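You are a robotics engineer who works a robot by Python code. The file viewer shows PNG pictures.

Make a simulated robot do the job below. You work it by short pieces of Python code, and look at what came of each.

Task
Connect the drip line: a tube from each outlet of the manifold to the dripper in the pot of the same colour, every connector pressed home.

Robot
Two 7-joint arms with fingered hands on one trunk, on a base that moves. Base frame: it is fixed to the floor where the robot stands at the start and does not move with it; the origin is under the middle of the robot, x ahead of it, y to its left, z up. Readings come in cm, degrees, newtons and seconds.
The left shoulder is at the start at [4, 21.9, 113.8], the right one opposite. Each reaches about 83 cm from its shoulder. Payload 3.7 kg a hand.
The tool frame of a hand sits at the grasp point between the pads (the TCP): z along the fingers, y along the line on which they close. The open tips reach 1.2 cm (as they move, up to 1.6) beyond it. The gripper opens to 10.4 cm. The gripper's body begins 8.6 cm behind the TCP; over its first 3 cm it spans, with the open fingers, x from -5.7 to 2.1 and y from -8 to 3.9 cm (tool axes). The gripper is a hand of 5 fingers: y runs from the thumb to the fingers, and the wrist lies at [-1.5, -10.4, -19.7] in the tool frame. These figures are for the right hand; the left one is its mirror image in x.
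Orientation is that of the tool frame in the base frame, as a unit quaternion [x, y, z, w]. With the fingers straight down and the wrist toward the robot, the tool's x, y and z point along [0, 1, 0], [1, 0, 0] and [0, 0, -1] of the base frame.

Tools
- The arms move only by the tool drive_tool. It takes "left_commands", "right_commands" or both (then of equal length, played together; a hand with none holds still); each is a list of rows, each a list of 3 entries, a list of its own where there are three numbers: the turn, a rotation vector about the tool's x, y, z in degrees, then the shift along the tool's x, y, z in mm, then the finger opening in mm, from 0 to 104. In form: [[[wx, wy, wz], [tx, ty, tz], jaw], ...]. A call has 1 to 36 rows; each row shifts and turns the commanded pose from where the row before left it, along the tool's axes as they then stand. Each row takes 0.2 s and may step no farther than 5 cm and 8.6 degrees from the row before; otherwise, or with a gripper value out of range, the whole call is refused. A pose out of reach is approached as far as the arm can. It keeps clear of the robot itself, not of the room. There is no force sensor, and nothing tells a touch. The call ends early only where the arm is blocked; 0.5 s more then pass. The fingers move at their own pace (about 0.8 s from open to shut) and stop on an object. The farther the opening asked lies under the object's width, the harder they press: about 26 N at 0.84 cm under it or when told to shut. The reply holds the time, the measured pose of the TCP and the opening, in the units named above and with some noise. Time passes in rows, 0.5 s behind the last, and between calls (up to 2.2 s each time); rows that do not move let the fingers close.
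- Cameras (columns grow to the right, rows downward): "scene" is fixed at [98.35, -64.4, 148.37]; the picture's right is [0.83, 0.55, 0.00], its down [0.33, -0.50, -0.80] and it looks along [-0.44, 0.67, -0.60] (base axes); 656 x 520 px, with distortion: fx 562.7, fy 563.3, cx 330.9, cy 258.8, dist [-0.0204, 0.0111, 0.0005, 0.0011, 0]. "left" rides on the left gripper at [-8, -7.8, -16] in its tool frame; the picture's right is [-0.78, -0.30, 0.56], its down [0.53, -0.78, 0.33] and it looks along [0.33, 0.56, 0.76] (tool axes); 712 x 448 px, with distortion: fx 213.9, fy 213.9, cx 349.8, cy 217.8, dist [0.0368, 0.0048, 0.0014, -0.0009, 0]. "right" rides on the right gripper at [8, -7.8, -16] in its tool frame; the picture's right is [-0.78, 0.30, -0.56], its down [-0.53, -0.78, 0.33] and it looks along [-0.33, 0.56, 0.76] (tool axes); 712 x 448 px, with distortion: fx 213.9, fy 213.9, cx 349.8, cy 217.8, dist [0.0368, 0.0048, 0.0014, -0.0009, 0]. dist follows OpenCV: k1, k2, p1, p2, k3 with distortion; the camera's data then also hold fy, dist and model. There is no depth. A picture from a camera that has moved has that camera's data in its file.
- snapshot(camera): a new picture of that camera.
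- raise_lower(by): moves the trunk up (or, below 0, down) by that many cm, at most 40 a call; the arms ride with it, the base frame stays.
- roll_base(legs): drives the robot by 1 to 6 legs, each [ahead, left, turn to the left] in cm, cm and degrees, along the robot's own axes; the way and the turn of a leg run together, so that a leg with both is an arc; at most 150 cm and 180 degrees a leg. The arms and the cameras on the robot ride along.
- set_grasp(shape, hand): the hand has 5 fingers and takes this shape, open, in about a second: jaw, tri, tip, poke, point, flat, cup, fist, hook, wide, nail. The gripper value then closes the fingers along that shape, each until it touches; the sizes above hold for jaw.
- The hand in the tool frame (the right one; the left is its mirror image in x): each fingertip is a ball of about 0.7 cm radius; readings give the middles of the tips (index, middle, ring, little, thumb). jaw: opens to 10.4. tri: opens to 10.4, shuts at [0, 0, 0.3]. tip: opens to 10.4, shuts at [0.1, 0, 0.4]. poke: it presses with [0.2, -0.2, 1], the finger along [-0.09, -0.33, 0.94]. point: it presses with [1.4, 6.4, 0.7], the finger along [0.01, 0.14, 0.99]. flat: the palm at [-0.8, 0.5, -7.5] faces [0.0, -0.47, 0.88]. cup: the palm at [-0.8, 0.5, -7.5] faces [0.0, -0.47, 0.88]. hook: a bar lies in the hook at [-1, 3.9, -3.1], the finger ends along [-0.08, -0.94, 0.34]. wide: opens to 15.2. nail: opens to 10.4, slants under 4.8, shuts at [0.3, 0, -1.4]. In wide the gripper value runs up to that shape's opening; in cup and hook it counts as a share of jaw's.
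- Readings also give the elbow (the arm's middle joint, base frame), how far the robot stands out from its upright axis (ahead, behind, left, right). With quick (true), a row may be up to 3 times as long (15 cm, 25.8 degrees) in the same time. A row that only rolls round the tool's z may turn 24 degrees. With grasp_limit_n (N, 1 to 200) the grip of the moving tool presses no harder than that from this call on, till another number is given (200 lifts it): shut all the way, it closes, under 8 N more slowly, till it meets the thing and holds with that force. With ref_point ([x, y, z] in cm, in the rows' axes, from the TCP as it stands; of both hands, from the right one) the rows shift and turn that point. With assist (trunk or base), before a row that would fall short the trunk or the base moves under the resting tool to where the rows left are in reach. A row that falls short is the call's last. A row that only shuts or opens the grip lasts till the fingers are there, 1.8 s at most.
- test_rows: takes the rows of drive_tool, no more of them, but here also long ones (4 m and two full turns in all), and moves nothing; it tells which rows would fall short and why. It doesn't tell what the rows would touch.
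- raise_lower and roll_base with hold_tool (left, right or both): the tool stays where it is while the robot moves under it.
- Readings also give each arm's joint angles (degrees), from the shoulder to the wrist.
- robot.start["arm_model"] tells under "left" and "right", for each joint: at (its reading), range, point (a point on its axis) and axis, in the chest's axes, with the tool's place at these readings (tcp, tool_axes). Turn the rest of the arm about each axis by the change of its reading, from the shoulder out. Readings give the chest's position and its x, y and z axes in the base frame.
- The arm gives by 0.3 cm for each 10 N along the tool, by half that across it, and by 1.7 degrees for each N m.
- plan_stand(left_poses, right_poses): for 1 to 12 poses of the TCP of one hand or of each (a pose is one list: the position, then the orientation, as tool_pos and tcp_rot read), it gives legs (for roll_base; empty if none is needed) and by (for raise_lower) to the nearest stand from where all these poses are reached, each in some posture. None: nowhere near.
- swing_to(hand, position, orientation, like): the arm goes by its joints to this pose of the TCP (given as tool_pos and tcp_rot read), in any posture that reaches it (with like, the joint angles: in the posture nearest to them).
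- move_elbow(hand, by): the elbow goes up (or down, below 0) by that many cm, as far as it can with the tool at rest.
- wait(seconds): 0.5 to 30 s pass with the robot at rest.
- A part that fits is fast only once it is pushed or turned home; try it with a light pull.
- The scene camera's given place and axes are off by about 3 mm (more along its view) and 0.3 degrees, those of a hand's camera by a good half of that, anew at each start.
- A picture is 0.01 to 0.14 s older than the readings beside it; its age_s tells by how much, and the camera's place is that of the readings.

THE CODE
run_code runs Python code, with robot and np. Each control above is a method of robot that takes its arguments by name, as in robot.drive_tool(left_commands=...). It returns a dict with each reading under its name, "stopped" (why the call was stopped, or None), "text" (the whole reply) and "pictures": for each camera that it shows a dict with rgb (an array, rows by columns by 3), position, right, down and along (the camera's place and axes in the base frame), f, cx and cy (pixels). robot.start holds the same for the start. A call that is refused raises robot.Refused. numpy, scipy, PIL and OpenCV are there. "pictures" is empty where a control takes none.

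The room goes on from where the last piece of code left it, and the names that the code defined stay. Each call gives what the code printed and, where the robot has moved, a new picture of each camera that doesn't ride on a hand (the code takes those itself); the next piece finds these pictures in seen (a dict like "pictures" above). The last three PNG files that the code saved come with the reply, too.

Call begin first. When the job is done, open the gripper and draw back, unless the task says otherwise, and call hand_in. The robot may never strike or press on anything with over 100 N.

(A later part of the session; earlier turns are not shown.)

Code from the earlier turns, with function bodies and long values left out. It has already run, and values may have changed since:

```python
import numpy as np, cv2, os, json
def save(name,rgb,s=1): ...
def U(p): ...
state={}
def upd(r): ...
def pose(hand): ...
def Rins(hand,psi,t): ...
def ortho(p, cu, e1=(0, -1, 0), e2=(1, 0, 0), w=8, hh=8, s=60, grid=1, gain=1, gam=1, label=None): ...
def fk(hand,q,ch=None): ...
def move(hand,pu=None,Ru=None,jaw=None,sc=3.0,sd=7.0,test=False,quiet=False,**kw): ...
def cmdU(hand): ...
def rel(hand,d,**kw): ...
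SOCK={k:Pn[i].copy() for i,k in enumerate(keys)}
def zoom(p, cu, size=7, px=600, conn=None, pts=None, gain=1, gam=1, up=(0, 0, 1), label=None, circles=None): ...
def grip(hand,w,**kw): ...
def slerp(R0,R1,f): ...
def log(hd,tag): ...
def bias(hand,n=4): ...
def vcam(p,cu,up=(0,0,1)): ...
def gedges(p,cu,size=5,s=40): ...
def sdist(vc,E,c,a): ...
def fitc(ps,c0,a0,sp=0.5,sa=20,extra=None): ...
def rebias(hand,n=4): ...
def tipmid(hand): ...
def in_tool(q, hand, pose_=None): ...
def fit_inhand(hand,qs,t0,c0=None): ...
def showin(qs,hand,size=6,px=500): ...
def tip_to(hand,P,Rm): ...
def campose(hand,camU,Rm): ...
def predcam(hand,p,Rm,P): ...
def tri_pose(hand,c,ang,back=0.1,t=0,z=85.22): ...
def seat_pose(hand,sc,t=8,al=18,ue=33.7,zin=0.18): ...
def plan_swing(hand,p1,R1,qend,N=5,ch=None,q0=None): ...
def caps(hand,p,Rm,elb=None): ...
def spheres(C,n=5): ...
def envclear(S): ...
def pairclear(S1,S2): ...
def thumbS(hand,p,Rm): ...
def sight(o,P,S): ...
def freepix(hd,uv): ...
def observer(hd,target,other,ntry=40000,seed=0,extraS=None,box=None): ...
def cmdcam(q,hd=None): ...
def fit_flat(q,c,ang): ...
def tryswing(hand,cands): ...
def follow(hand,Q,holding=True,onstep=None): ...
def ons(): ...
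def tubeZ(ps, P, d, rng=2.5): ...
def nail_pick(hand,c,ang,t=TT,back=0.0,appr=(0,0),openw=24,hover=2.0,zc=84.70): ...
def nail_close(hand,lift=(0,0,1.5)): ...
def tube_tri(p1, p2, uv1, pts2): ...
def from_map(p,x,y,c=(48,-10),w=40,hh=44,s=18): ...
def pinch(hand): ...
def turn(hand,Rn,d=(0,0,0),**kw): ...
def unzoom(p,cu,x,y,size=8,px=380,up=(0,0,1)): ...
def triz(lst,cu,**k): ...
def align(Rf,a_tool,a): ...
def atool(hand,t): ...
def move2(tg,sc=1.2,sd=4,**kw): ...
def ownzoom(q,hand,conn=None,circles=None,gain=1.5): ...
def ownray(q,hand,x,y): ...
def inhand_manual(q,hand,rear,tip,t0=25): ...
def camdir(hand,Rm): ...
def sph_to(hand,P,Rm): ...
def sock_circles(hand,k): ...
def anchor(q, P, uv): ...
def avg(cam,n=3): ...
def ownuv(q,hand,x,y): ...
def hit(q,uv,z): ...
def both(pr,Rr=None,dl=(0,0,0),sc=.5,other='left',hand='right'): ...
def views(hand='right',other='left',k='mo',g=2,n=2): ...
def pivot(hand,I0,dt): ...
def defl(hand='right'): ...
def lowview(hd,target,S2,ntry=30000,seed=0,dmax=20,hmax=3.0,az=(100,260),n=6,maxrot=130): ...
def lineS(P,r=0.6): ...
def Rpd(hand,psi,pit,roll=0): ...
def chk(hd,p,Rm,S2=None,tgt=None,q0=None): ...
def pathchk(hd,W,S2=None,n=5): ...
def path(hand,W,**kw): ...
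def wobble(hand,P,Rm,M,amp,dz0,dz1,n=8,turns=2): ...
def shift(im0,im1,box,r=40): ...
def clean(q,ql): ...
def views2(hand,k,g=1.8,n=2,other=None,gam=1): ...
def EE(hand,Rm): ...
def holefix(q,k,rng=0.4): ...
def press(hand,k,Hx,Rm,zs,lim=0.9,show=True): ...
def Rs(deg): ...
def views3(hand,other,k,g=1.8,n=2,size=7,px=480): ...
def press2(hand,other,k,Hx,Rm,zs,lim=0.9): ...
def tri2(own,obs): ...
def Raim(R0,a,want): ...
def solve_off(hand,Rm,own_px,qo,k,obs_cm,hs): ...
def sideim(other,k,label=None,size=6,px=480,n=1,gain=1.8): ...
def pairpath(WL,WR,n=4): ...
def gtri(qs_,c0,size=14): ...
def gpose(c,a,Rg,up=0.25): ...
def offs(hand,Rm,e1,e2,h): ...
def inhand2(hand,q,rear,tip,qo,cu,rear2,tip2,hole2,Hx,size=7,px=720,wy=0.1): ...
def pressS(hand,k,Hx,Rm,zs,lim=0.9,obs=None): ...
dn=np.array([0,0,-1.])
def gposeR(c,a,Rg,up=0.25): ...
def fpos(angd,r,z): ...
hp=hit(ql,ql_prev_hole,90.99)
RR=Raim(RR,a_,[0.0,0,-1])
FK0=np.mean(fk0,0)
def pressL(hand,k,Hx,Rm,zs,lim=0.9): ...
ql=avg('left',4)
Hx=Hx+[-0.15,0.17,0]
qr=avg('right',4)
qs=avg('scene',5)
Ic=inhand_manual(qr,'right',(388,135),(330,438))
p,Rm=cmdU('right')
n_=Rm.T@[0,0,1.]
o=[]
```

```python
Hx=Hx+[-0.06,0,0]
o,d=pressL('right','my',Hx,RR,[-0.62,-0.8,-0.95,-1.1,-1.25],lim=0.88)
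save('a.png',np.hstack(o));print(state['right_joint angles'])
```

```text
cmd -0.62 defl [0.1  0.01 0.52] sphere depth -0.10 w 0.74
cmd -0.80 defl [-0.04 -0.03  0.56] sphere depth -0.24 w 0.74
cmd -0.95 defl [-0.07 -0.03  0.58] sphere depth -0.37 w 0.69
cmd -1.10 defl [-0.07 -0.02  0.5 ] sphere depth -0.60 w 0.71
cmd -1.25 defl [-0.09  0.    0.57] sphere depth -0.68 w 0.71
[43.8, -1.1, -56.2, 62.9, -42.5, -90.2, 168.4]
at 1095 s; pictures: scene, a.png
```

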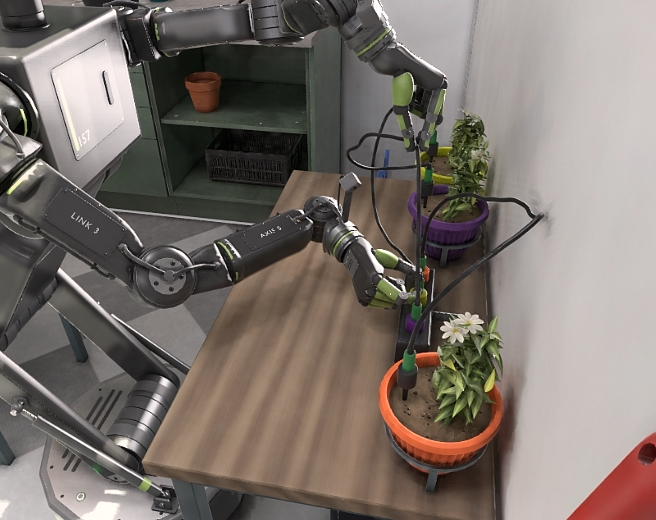

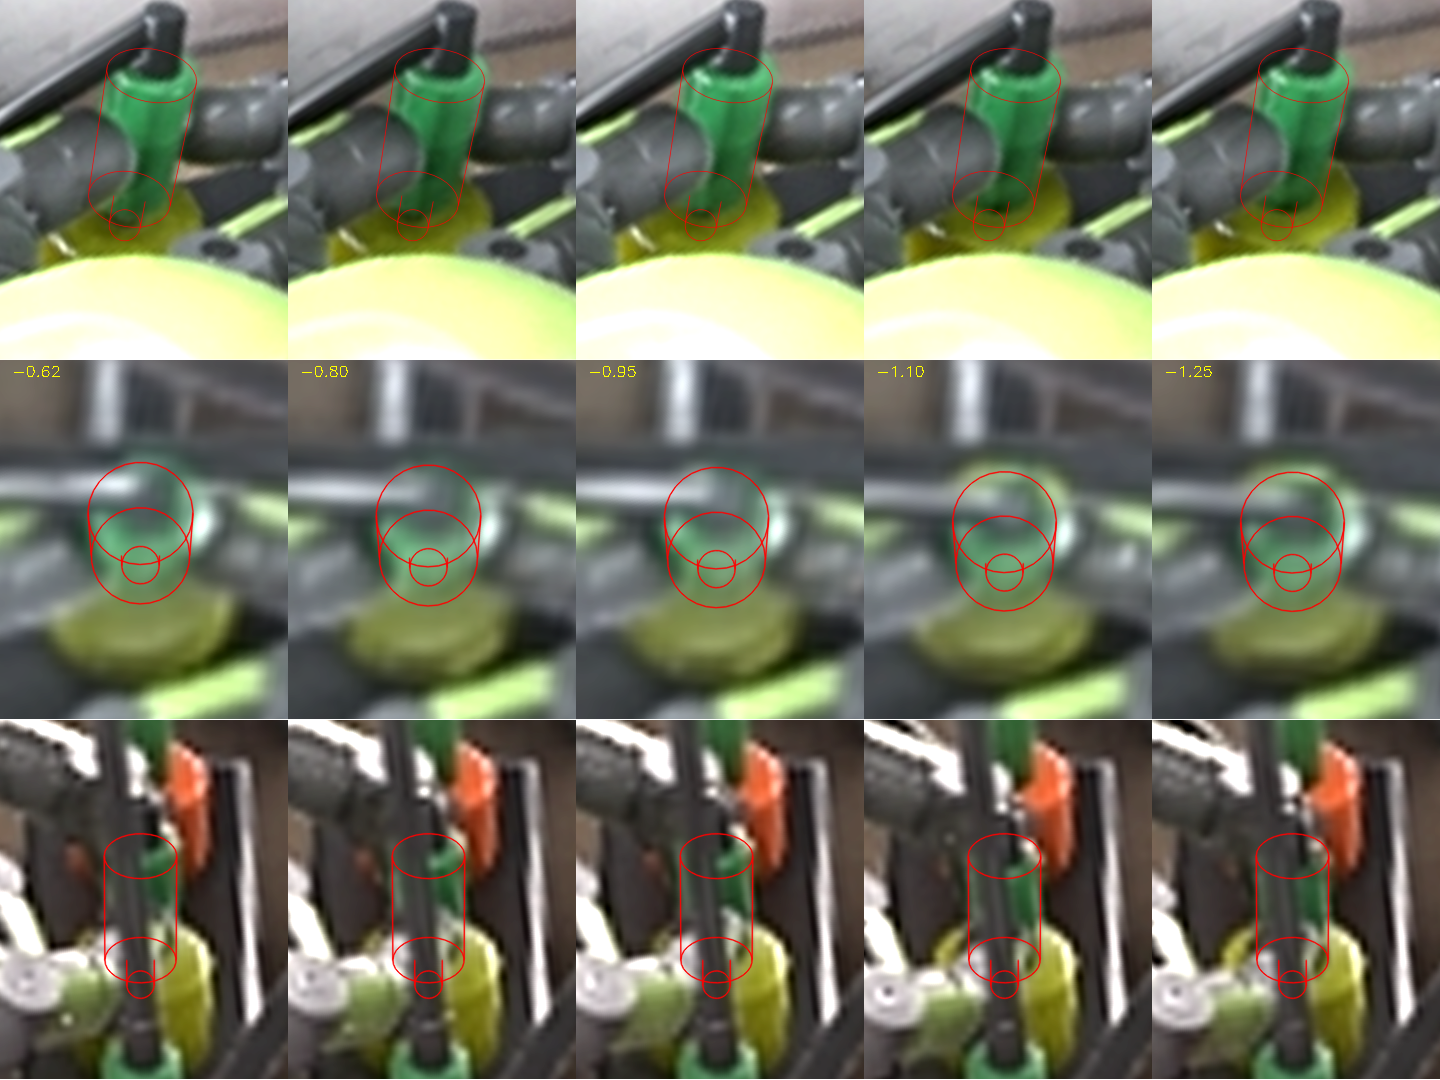

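```python
o,d=pressL('right','my',Hx,RR,[-1.4,-1.52,-1.62,-1.1,-0.8],lim=0.95)
save('a.png',np.hstack(o));print(state['right_joint angles'])
```

```text
cmd -1.40 defl [-0.06 -0.02  0.67] sphere depth -0.73 w 0.71
cmd -1.52 defl [0.01 0.   0.82] sphere depth -0.70 w 0.71
cmd -1.62 defl [0.01 0.01 0.86] sphere depth -0.76 w 0.71
cmd -1.10 defl [-0.03  0.02  0.29] sphere depth -0.81 w 0.7
cmd -0.80 defl [-0.03  0.01  0.  ] sphere depth -0.80 w 0.7
[43.7, -1.2, -56.0, 63.1, -42.6, -90.4, 168.0]
at 1098 s; pictures: scene, a.png
```

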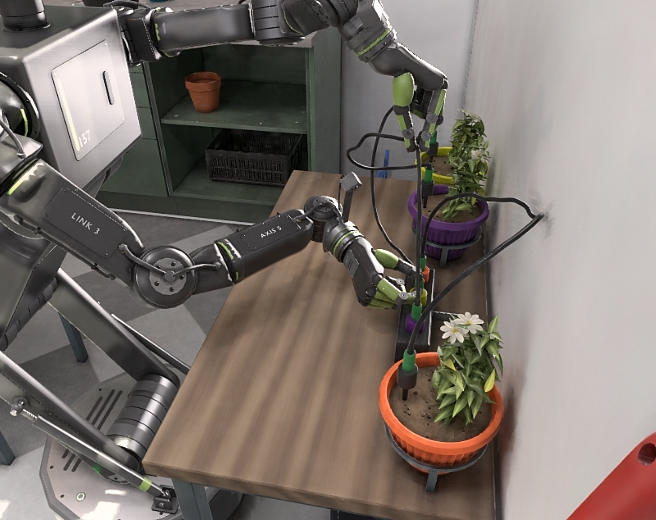

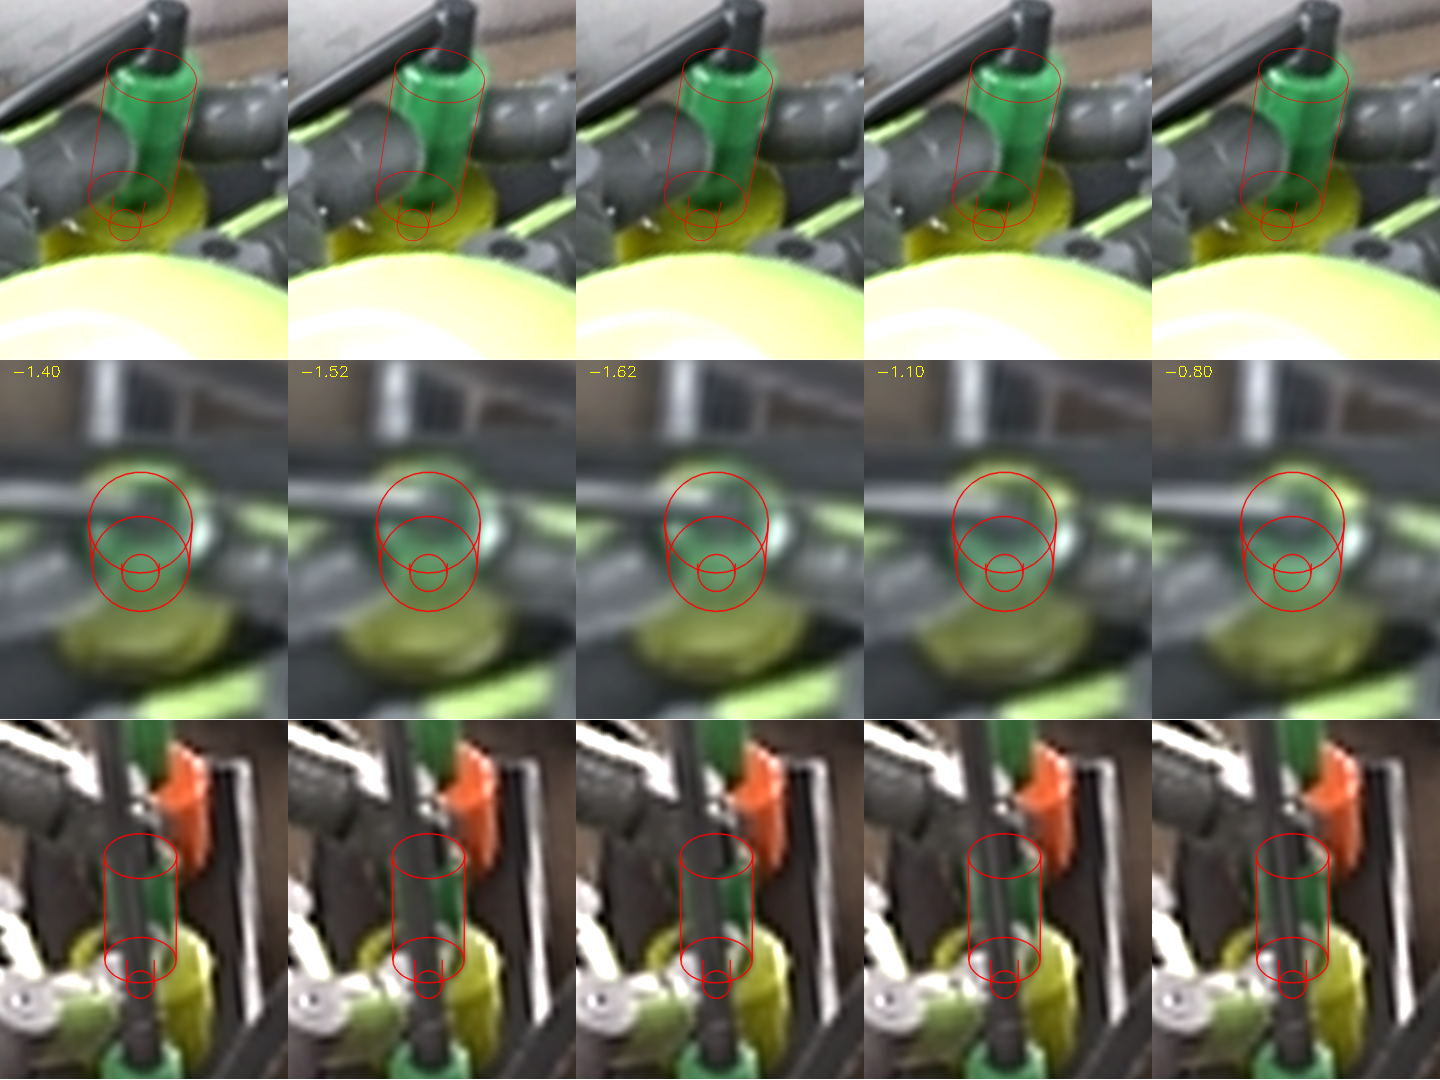

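```python
grip('right',22)
appr=RR@np.array([np.sin(np.radians(17)),0,np.cos(np.radians(17))]);appr[2]=0
rel('right',-appr*2.5+[0,0,0.3],sc=0.4);rel('right',-appr*3.5+[0,-1,1.0],sc=0.8)
qr=avg('right',3);qs=avg('scene',3);ql=avg('left',2)
save('a.png',np.hstack([zoom(qr,SOCK[k]+[0,0,1.3],size=7,px=480,gain=1.7,label=k) for k in ('mo','my','mp')]))
save('b.png',np.vstack([ql['rgb'],qr['rgb']]),1.5)
```

```text
right w 2.52 [[0.12, 1.83, -1.3], [-0.89, -0.36, -4.74], [0.31, -1.86, -1.52]]
right U=[ 64.67 -28.23  91.64] w=2.37 q=[40.5, 0.8, -56.5, 71.0, -43.9, -94.3, 165.8] elb=[ 26.58 -39.22  95.17] err=[0.   0.11 0.06] [-0.08 -0.13  0.25]
right U=[ 61.   -29.12  92.65] w=2.37 q=[37.0, 4.8, -58.1, 82.8, -44.6, -100.2, 162.5] elb=[ 25.4  -41.81  94.23] err=[-0.17  0.04  0.07] [-0.08 -0.13  0.25]
at 1103 s; pictures: scene, a.png, b.png
```

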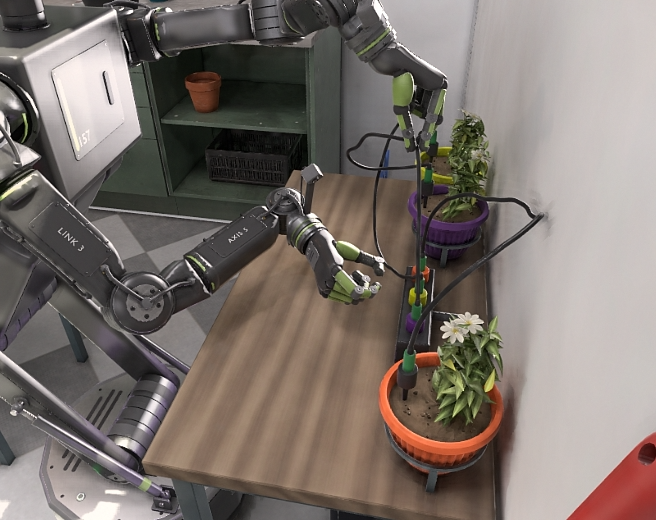

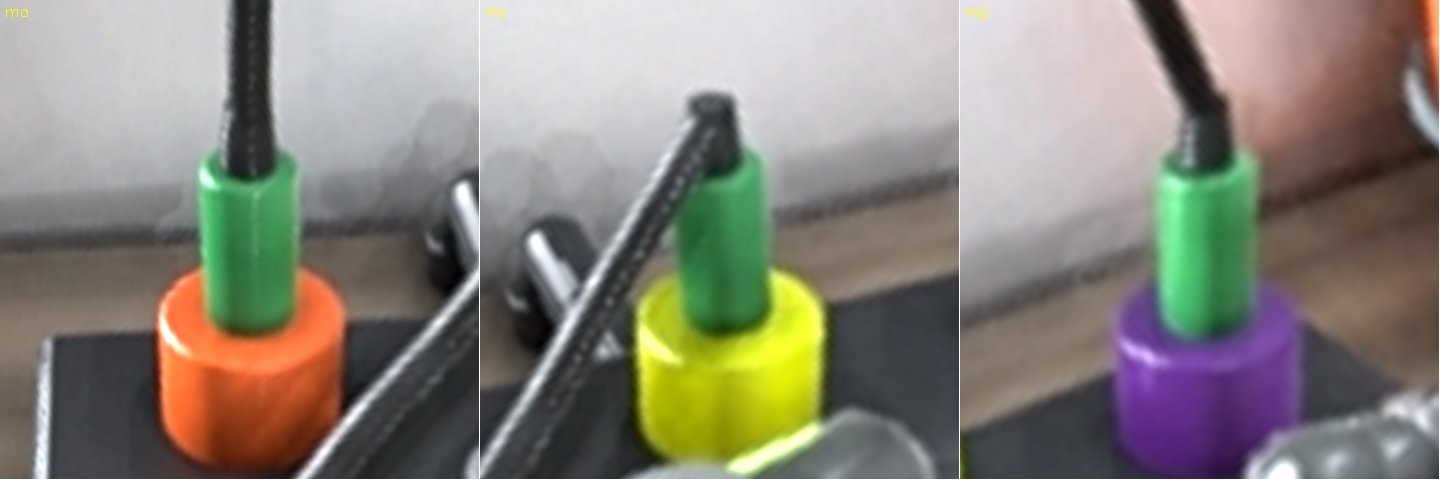

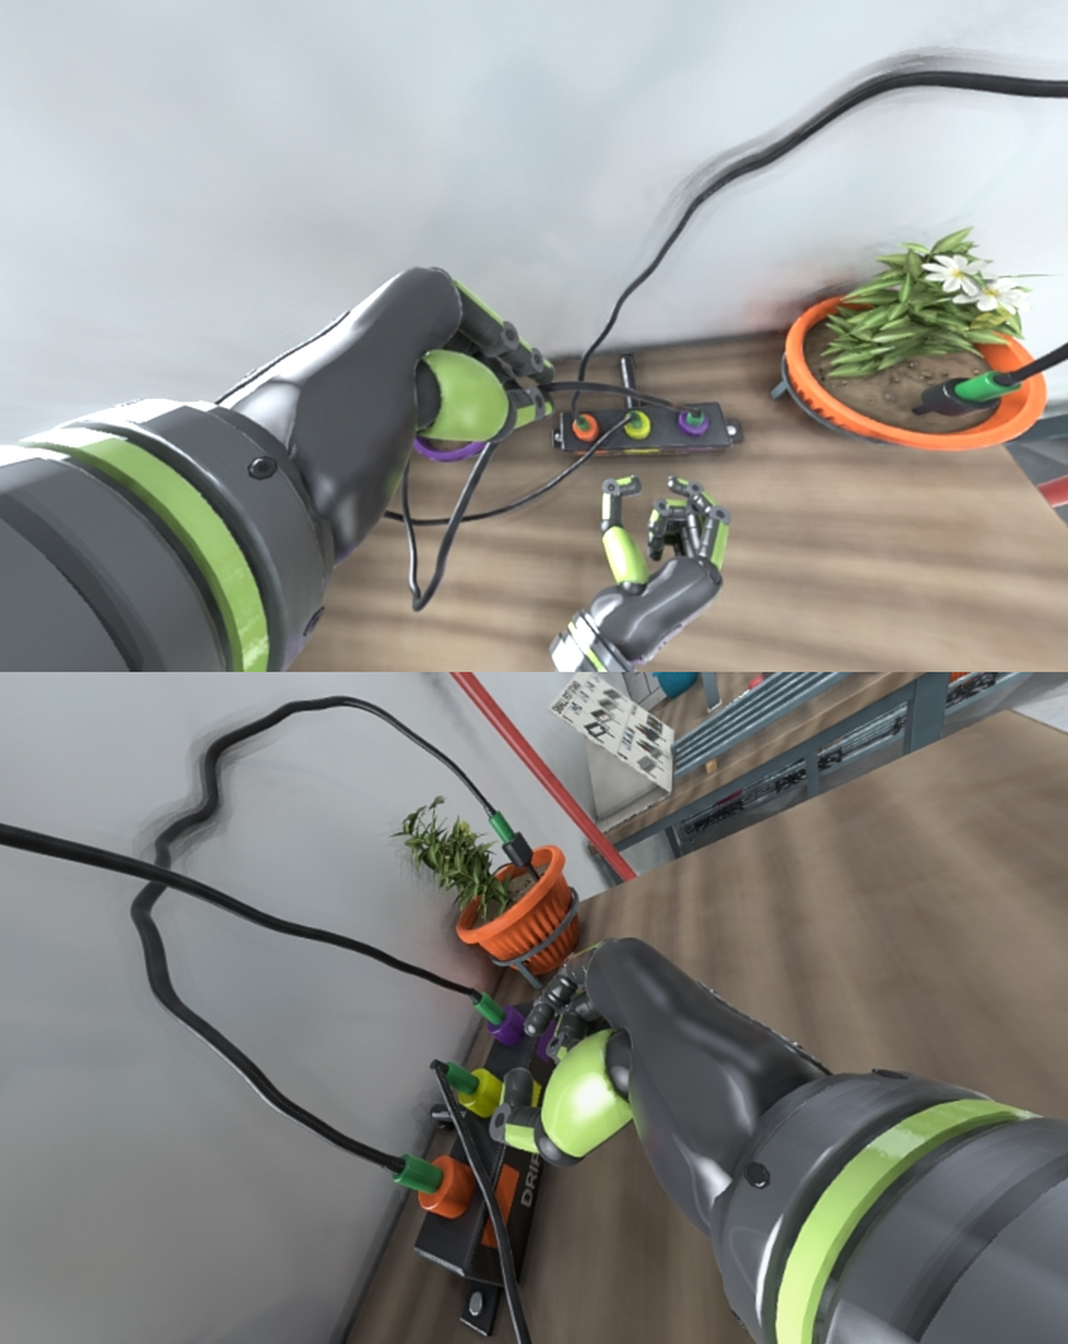

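```python
pl,Rl=cmdU('left');SL=spheres(caps('left',pl,Rl,U(np.array(state['left_elbow']))))
for cam,Rm in [([43,-28,92.3],Rpd('right',-25,10,-25)),([43,-32,92.0],Rpd('right',-15,10,-25)),([42,-36,92.0],Rpd('right',-5,8,-22))]:
    p=campose('right',cam,Rm);chk('right',p,Rm,SL,tgt=SOCK['my'],q0=[40,40,-60,110,20,-60,40]);print('   ',predcam('right',p,Rm,SOCK['mo']),predcam('right',p,Rm,SOCK['mp']),predcam('right',p,Rm,SOCK['do']))
for cam,Rm in [([45,-46,99.3],Rpd('right',-25,10,-25)),([44,-50,99.3],Rpd('right',-10,8,-18))]:
    p=campose('right',cam,Rm);chk('right',p,Rm,SL,tgt=SOCK['do'],q0=[40,40,-60,110,20,-60,40])
```

```text
tcp [ 57.25 -39.01  99.81] cam [ 43.  -28.   92.3] q [ 32.  40. -65. 108. -70. -72.  75.] er 0.00 env 4.5 pair 15.4 [150. 194.]
    [ 84.64 115.13] [197.78 252.14] [328.59 314.93]
tcp [ 58.95 -40.37  99.51] cam [ 43. -32.  92.] q [ 36.  48. -68. 106. -72. -62.  90.] er 0.00 env 4.2 pair 16.3 [155. 193.]
    [ 97.56 121.24] [202.29 252.21] [345.94 324.91]
tcp [ 58.81 -41.98  99.9 ] cam [ 42. -36.  92.] q [ 39.  55. -73. 103. -81. -59. 110.] er 0.00 env 3.6 pair 17.8 [142. 205.]
    [ 88.28 144.76] [191.04 259.16] [350.15 328.31]
tcp [ 59.25 -57.01 106.81] cam [ 45.  -46.   99.3] q [ 33.  67. -54. 109. -62. -57.  95.] er 0.00 env 6.5 pair 27.8 [196. 248.]
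tcp [ 60.06 -58.11 106.87] cam [ 44.  -50.   99.3] q [ 40.  72. -64. 100. -79. -53. 128.] er 0.01 env 6.6 pair 29.4 [193. 270.]
at 1103 s; pictures: none, as the robot has not moved
```

```python
Rv=Rpd('right',-15,10,-25);pv=campose('right',[43,-32,92.0],Rv)
p0,R0=cmdU('right')
W=[(np.array([57,-35,98.]),Rins('right',0,25)),(np.array([57,-39,101.]),slerp(Rins('right',0,25),Rv,0.5)),(pv+[0,0,1.5],Rv),(pv,Rv)]
pathchk('right',W,SL)
```

```text
[ 57. -35.  98.] q [ 19.  -3. -29. 108. -56. -89. 125.] er 0.00 env 2.3 pair 11.8
[ 57. -39. 101.] q [ 14.  15. -33. 111. -71. -67.  98.] er 0.00 env 6.7 pair 12.7
[ 58.95 -40.37 101.01] q [ 17.  37. -38. 108. -79. -43.  81.] er 0.00 env 5.0 pair 15.5
[ 58.95 -40.37  99.51] q [ 16.  37. -40. 106. -82. -44.  84.] er 0.00 env 4.2 pair 15.6
17 every row is in reach
at 1103 s; pictures: scene
```

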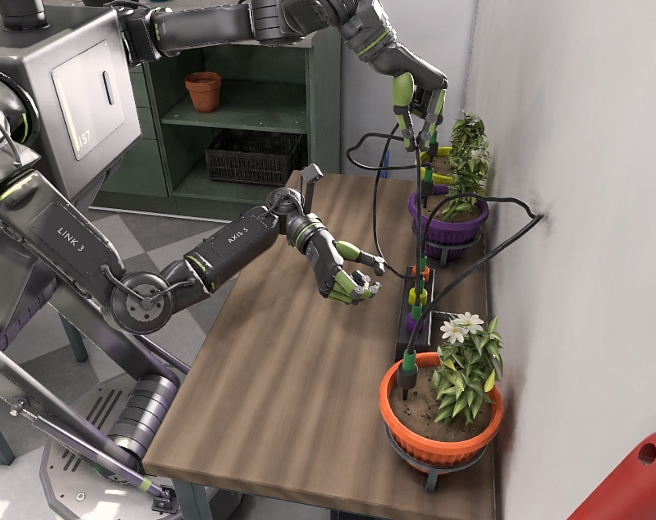

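```python
for p,Rm in W[:3]: move('right',p,Rm,sc=1.5,sd=5)
if U(np.array(state['right_elbow']))[0]<27 or U(np.array(state['right_elbow']))[2]>92: move('right',*W[3],sc=0.7)
qr=avg('right',5)
save('a.png',np.hstack([zoom(qr,SOCK[k]+[0,0,1.0],size=7,px=480,gain=1.6,label=k) for k in ('mo','my','mp')]))
save('b.png',qr['rgb'],2);print(U(qr['position']))
```

```text
right U=[ 56.85 -35.14  98.08] w=2.37 q=[31.6, 13.3, -46.8, 108.4, -39.8, -105.3, 139.8] elb=[ 22.88 -46.63  92.83] err=[-0.15 -0.14  0.08] [0.01 0.18 0.24]
right U=[ 57.06 -38.85 100.98] w=2.37 q=[31.9, 30.7, -58.0, 111.4, -57.6, -89.9, 108.0] elb=[ 21.2  -55.29  95.55] err=[ 0.06  0.15 -0.02] [0.14 0.15 0.33]
right U=[ 58.95 -40.21 101.14] w=2.37 q=[40.5, 49.2, -72.3, 108.3, -68.7, -65.1, 87.9] elb=[ 20.58 -63.48 102.52] err=[0.01 0.16 0.13] [ 0.07 -0.14 -0.06]
right U=[ 58.92 -40.26  99.67] w=2.37 q=[39.1, 48.5, -72.8, 106.3, -71.0, -65.6, 90.0] elb=[ 20.14 -63.12 101.9 ] err=[-0.03  0.1   0.16] [ 0.32 -0.01  0.05]
[ 42.96 -32.13  92.01]
at 1112 s; pictures: scene, a.png, b.png
```

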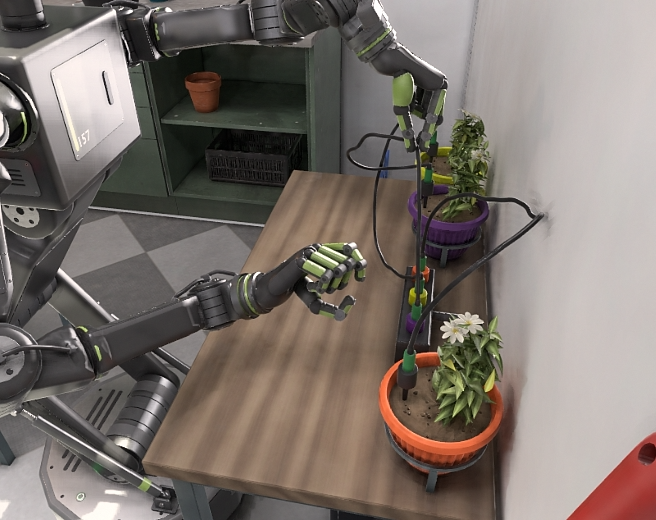

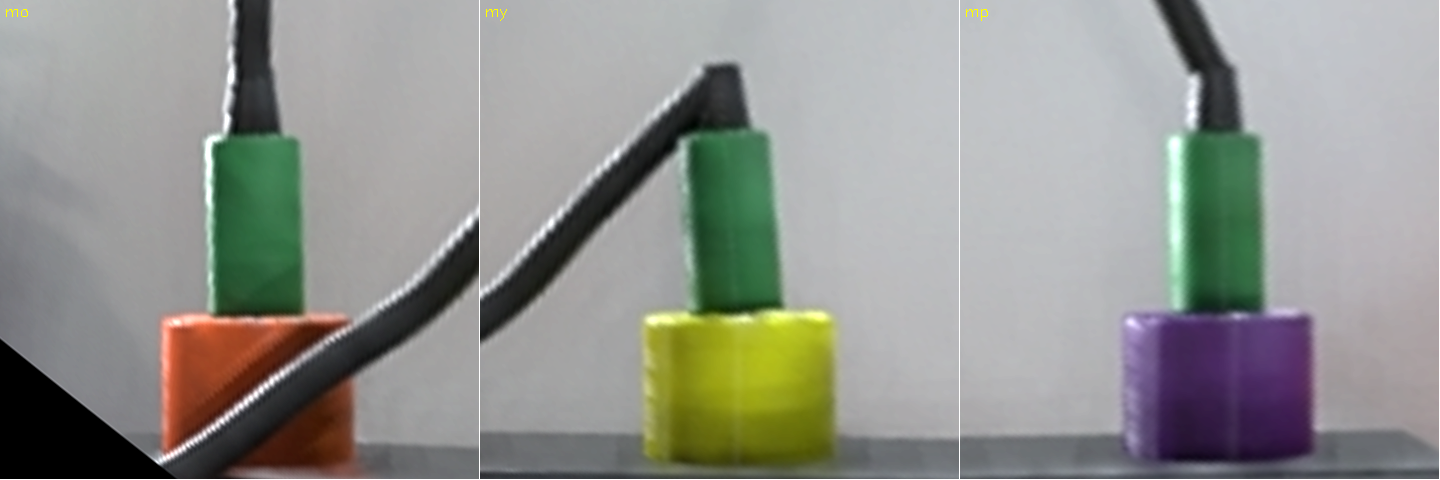

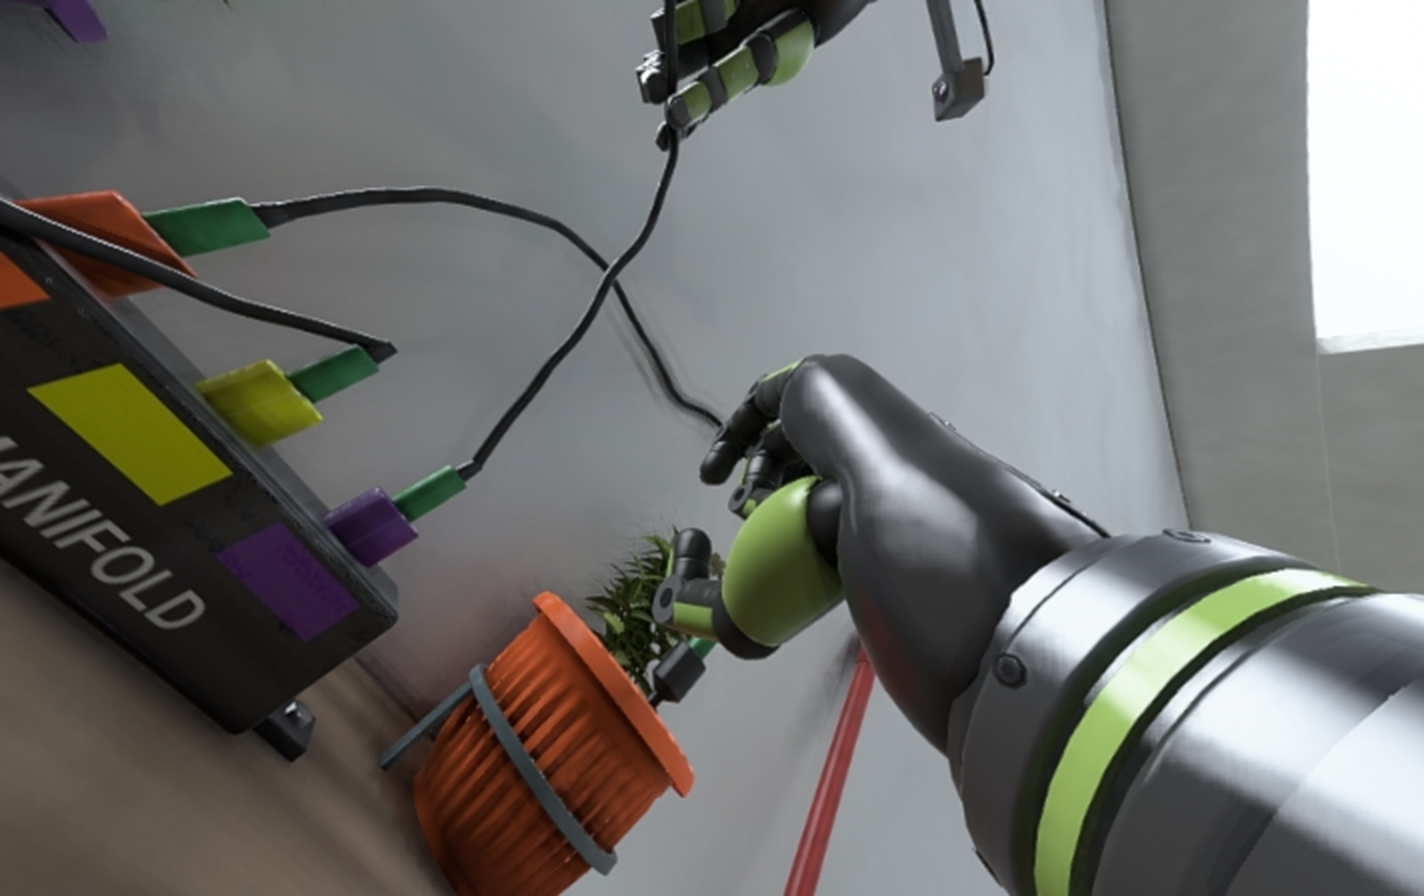

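```python
Rv2=Rpd('right',-15,10,-25);pv2=campose('right',[43.5,-46,99.0],Rv2)
W=[(np.array([57,-44,106.]),Rv2),(pv2,Rv2)]
pathchk('right',W,SL)
for p,Rm in W: move('right',p,Rm,sc=1.5,sd=5)
qr=avg('right',5);qs=avg('scene',5)
save('a.png',np.hstack([zoom(qr,SOCK['do']+[0,0,1.0],size=7,px=480,gain=1.6,label='do'),zoom(qs,SOCK['do']+[0,0,1.0],size=7,px=480,gain=1.4,label='do'),zoom(qr,SOCK['my']+[0,0,1.0],size=7,px=480,gain=1.6,label='my')]))
save('b.png',np.hstack([zoom(qs,SOCK[k]+[0,0,1.0],size=7,px=360,gain=1.4,label=k) for k in ('mo','my','dp','dy')]))
```

```text
[ 57. -44. 106.] q [ 27.  55. -50. 118. -65. -54.  82.] er 0.00 env 5.5 pair 16.3
[ 59.45 -54.37 106.51] q [ 19.  63. -36. 108. -73. -42. 102.] er 0.00 env 5.8 pair 18.6
5 every row is in reach
right U=[ 57.01 -43.98 105.95] w=2.37 q=[42.0, 59.6, -69.5, 118.1, -62.7, -63.3, 86.8] elb=[ 17.77 -67.13 106.14] err=[ 0.01  0.02 -0.05] [ 0.32 -0.01  0.05]
right U=[ 59.52 -54.19 106.6 ] w=2.37 q=[42.9, 70.5, -67.8, 108.4, -68.5, -54.5, 107.4] elb=[ 14.32 -69.96 110.47] err=[0.07 0.17 0.09] [ 0.33 -0.08  0.01]
at 1115 s; pictures: scene, a.png, b.png
```

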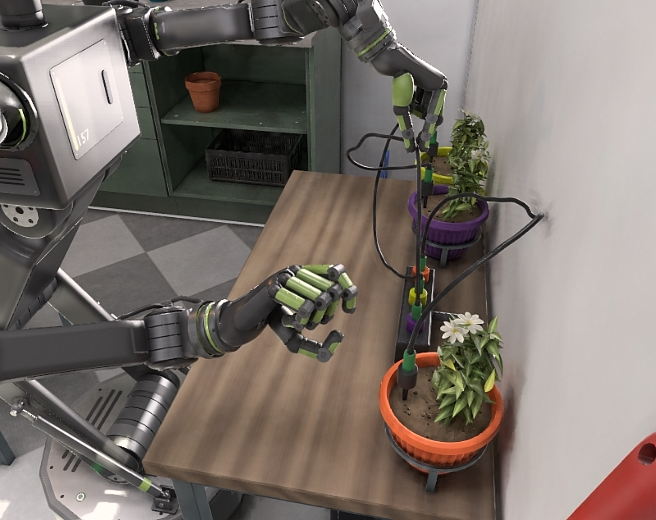

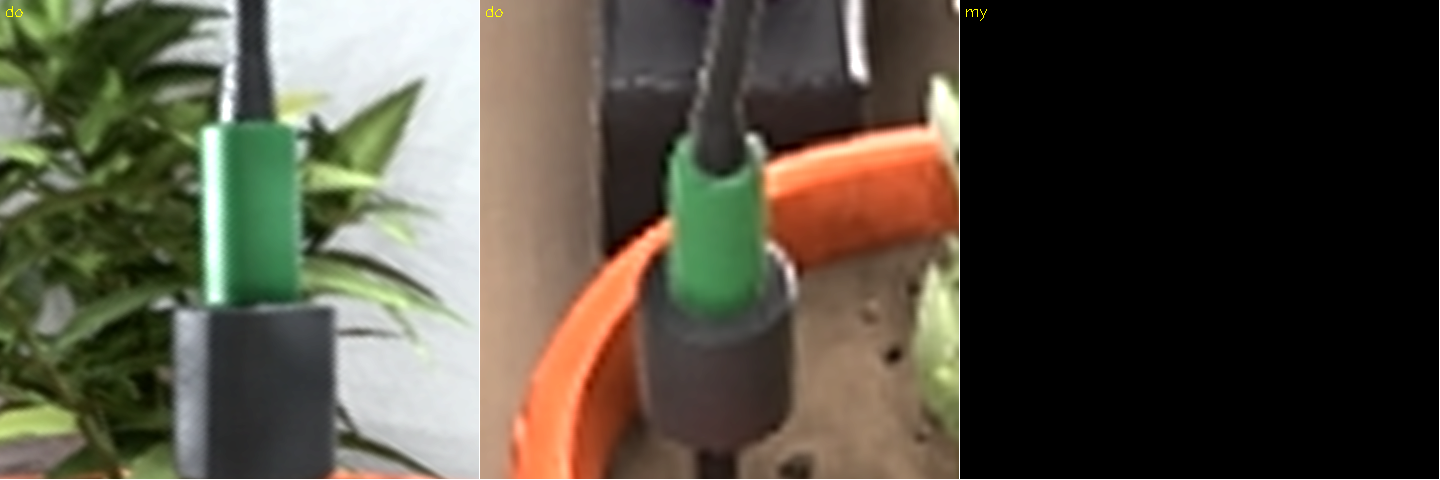

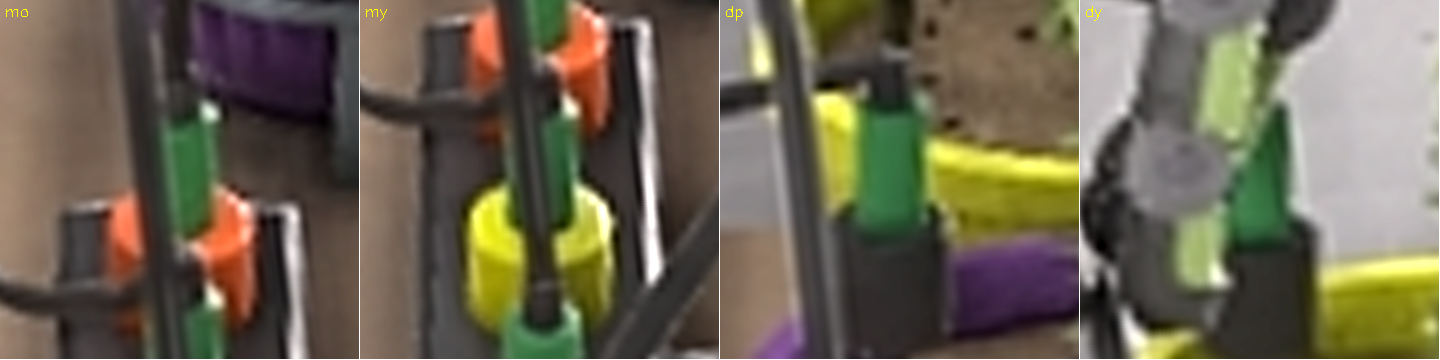

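```python
ql=avg('left',5)
b=zoom(ql,hp+[0,0,1.5],size=5,px=360,gain=1.2,conn=(hp+[0,0,1.3],dn))
prev=o[-1][360:720]
b2=zoom(ql,hp+[0,0,1.5],size=5,px=360,gain=1.0)
save('a.png',np.hstack([prev,b[:,40:-32],b2[:,40:-32]]),1.6)
```

```text
at 1115 s; pictures: a.png
```

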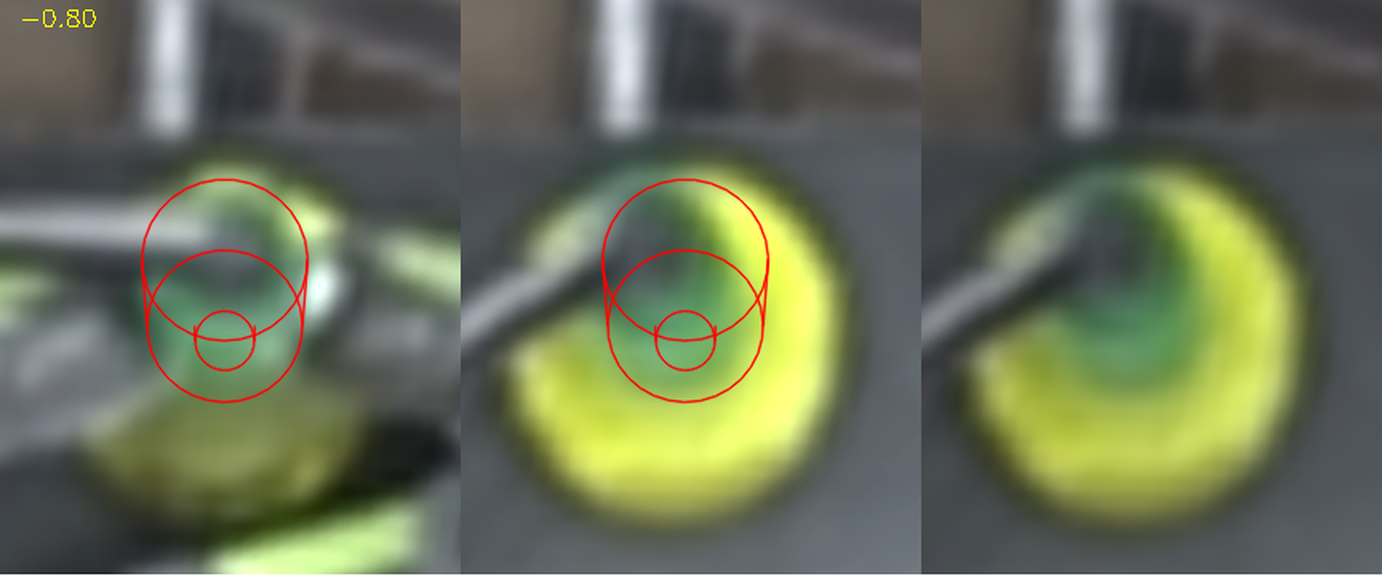

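```python
TI=22
Rg=Rins('right',-3,TI)
cS=SOCK['my']+[0,0.1,1.3]
pg=gposeR(cS,dn,Rg,0.3)
appr=Rg@np.array([np.sin(np.radians(TI)),0,np.cos(np.radians(TI))])
W=[(np.array([57,-44,106.]),Rv2),(np.array([57,-39,101.]),slerp(Rins('right',0,25),Rv2,0.5)),(np.array([57,-35,98.]),Rins('right',0,25)),(pg-appr*7+[0,-1.5,1.0],Rg),(pg-appr*4,Rg)]
pathchk('right',W,SL)
for p,Rm in W[:4]: move('right',p,Rm,sc=1.5,sd=5,quiet=True)
move('right',*W[4],sc=0.8,jaw=26);move('right',*W[4],quiet=True);rebias('right',3)
move('right',pg-appr*2.5,Rg,sc=.5)
qr=avg('right',4);qs=avg('scene',4);ql=avg('left',4)
aS=np.array([0,-0.07,-1.]);aS/=np.linalg.norm(aS)
save('a.png',np.hstack([zoom(x,cS,size=8,px=480,gain=g,conn=(cS,aS),circles=[(SOCK['my'],-dn,1.36)]) for x,g in ((qr,1.6),(ql,1.0),(qs,1.4))]))
print(state['right_joint angles'])
```

```text
[ 57. -44. 106.] q [ 30.  56. -54. 117. -65. -56.  83.] er 0.00 env 6.1 pair 17.0
[ 57. -39. 101.] q [ 14.  14. -33. 110. -71. -68.  98.] er 0.00 env 6.8 pair 15.9
[ 57. -35.  98.] q [ 19.  -4. -28. 107. -57. -88. 125.] er 0.00 env 6.8 pair 12.4
[ 60.49 -29.56  92.67] q [ 25.  -7. -36.  84. -62. -87. 146.] er 0.00 env 1.8 pair 11.0
[ 63.49 -28.22  91.67] q [ 31.  -8. -37.  74. -59. -86. 151.] er 0.00 env -1.3 pair 9.2
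20 every row is in reach
right U=[ 63.39 -28.15  91.56] w=2.71 q=[35.9, -2.2, -48.2, 75.2, -47.9, -94.0, 156.0] elb=[ 24.85 -37.81  94.17] err=[-0.09  0.07 -0.11] [-0.12 -0.03 -0.06]
right U=[ 65.11 -28.43  91.78] w=2.71 q=[39.8, -1.4, -50.8, 71.2, -43.7, -93.6, 158.6] elb=[ 26.66 -38.32  95.2 ] err=[ 0.12 -0.13  0.11] [ 0.04 -0.07 -0.09]
[39.8, -1.4, -50.8, 71.2, -43.7, -93.6, 158.6]
at 1128 s; pictures: scene, a.png
```

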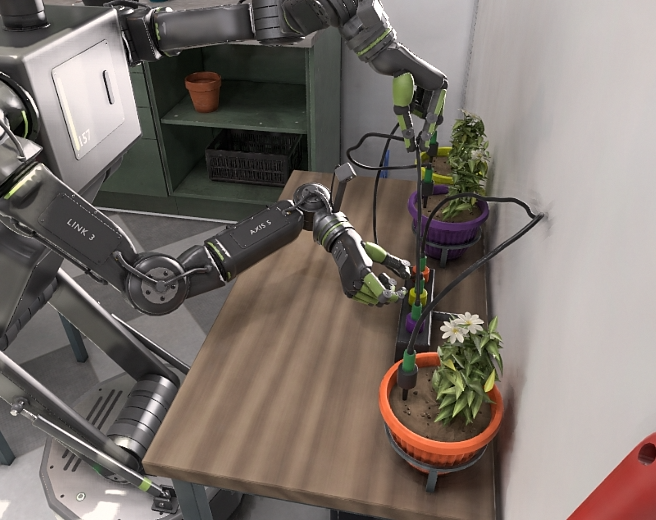

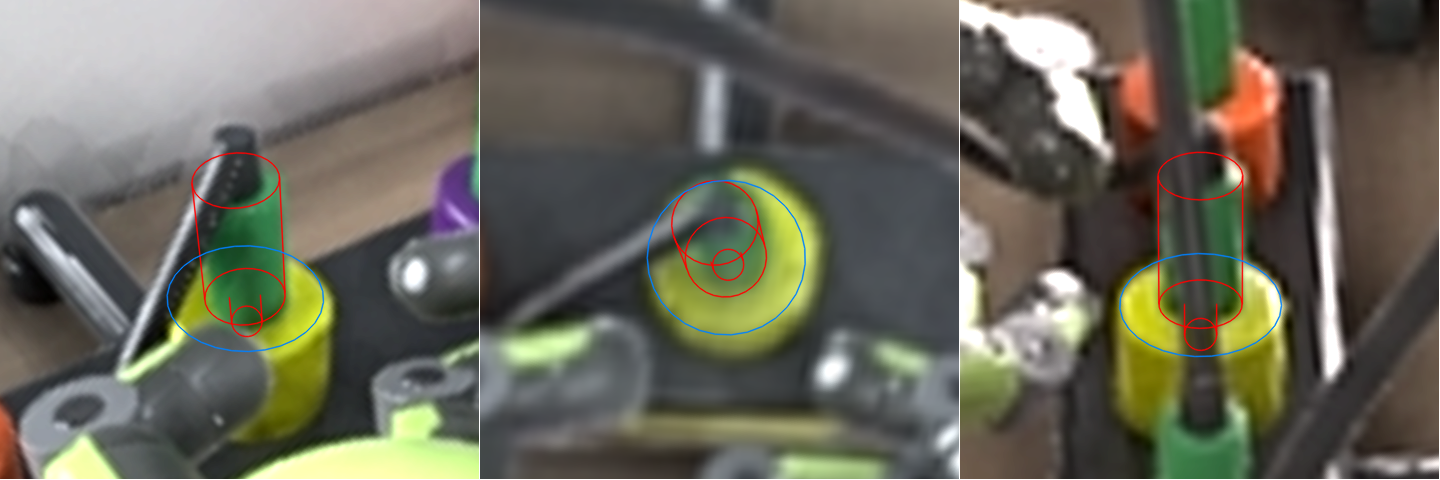

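```python
pg=pg+[-0.06,-0.03,0]
move('right',pg,Rg,sc=.3)
qr=avg('right',3);qs=avg('scene',3);ql=avg('left',4)
p,Rm=cmdU('right');tips=[p+Rm@np.array(state['right_fingertips'][i]) for i in (0,4)]
save('a.png',np.hstack([zoom(x,cS,size=8,px=480,gain=g,conn=(cS,aS),pts=tips) for x,g in ((qr,1.6),(ql,1.0),(qs,1.4))]))
save('b.png',np.hstack([b[:,40:-32],zoom(ql,hp+[0,0,1.5],size=5,px=360,gain=1.2,conn=(hp+[0,0,1.3],dn))[:,40:-32]]),1.5)
```

```text
right U=[ 67.31 -28.34  91.79] w=2.63 q=[44.6, -1.9, -53.3, 64.3, -39.3, -91.5, 161.8] elb=[ 28.29 -37.88  97.09] err=[-0.11  0.11  0.12] [ 0.07 -0.07  0.06]
at 1130 s; pictures: scene, a.png, b.png
```

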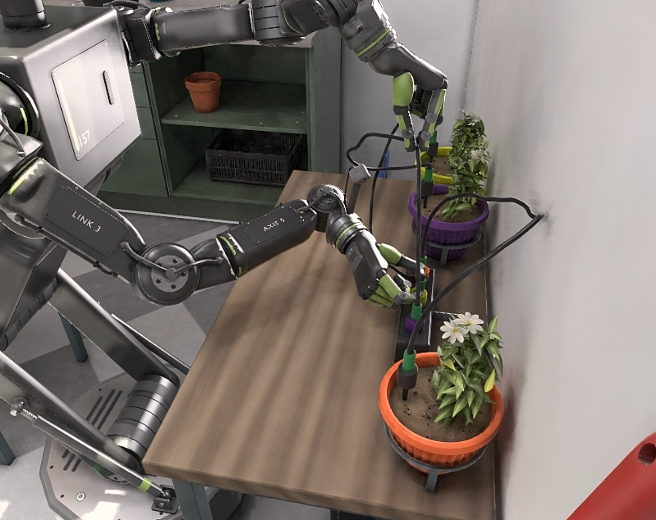

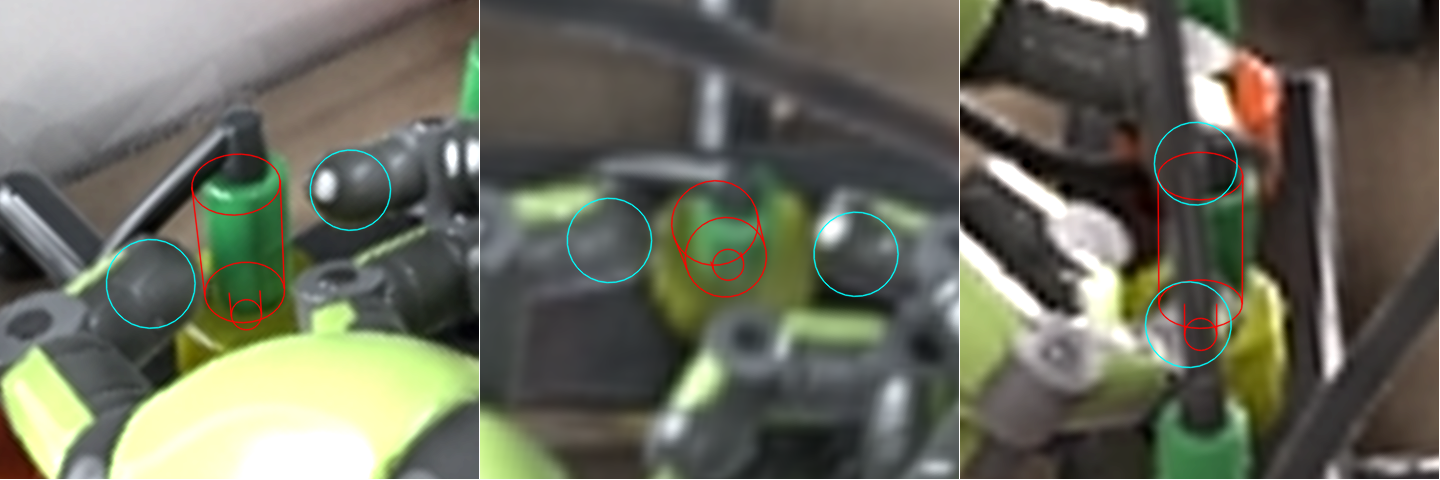

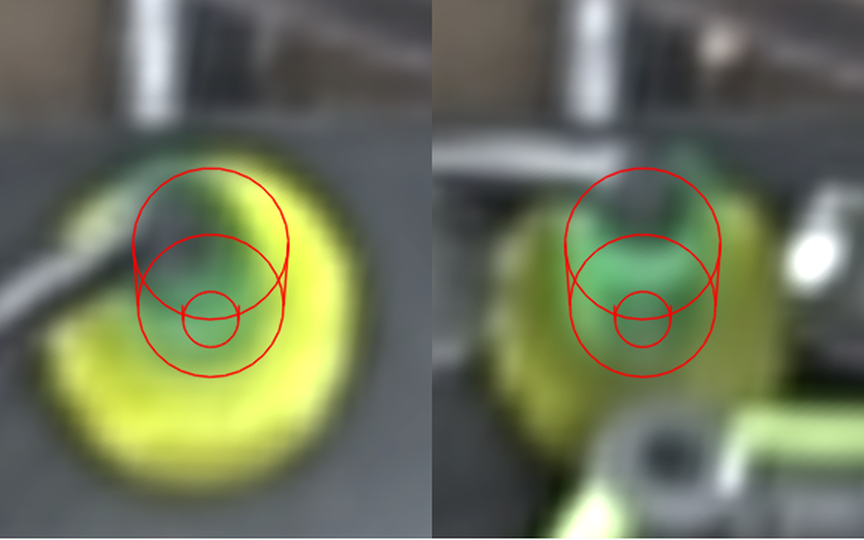

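```python
move('right',pg+[0.2,-0.03,-0.05],Rg,sc=.2,quiet=True)
grip('right',0,grasp_limit_n=5);upd(robot.wait(seconds=0.7))
grip('right',0,grasp_limit_n=200);upd(robot.wait(seconds=0.7))
def tri3(lab):
    a=cv2.resize(ownzoom(avg('right',2),'right',gain=1.8),(360,360),interpolation=cv2.INTER_AREA)
    b=zoom(avg('left',3),hp+[0,0,1.5],size=5,px=360,gain=1.2,label='      '+lab,conn=(hp+[0,0,1.3],dn))
    c=zoom(avg('scene',3),SOCK['my']+[0,0,1.5],size=7,px=360,gain=1.4,conn=(SOCK['my']+[0,0,1.3],dn))
    return np.vstack([a,b,c])[:,40:-32]
def dfl():
    pf=fk('right',np.array(state['right_joint angles']))[0]-FK0;pc,Rc=cmdU('right');pm=U(pose('right')[0]);print('fk',pf-pc,'meas',pm-pc,'w',state['right_width'])
o=[tri3('grip')];dfl()
rel('right',[-0.2,0,0],sc=.1,quiet=True);o.append(tri3('back'));dfl()
save('a.png',np.hstack(o))
```

```text
right w 1.1 [[0.31, 1.32, -1.4], [-0.87, -0.35, -5.61], [0.24, -1.4, -1.68]]
right w 0.97 [[0.24, 1.11, -1.41], [-0.91, -0.33, -5.71], [0.18, -1.09, -1.64]]
fk [ 0.07  0.05 -0.01] meas [0.07 0.16 0.07] w 0.92
fk [0.11 0.   0.04] meas [0.16 0.04 0.2 ] w 0.84
at 1136 s; pictures: scene, a.png
```

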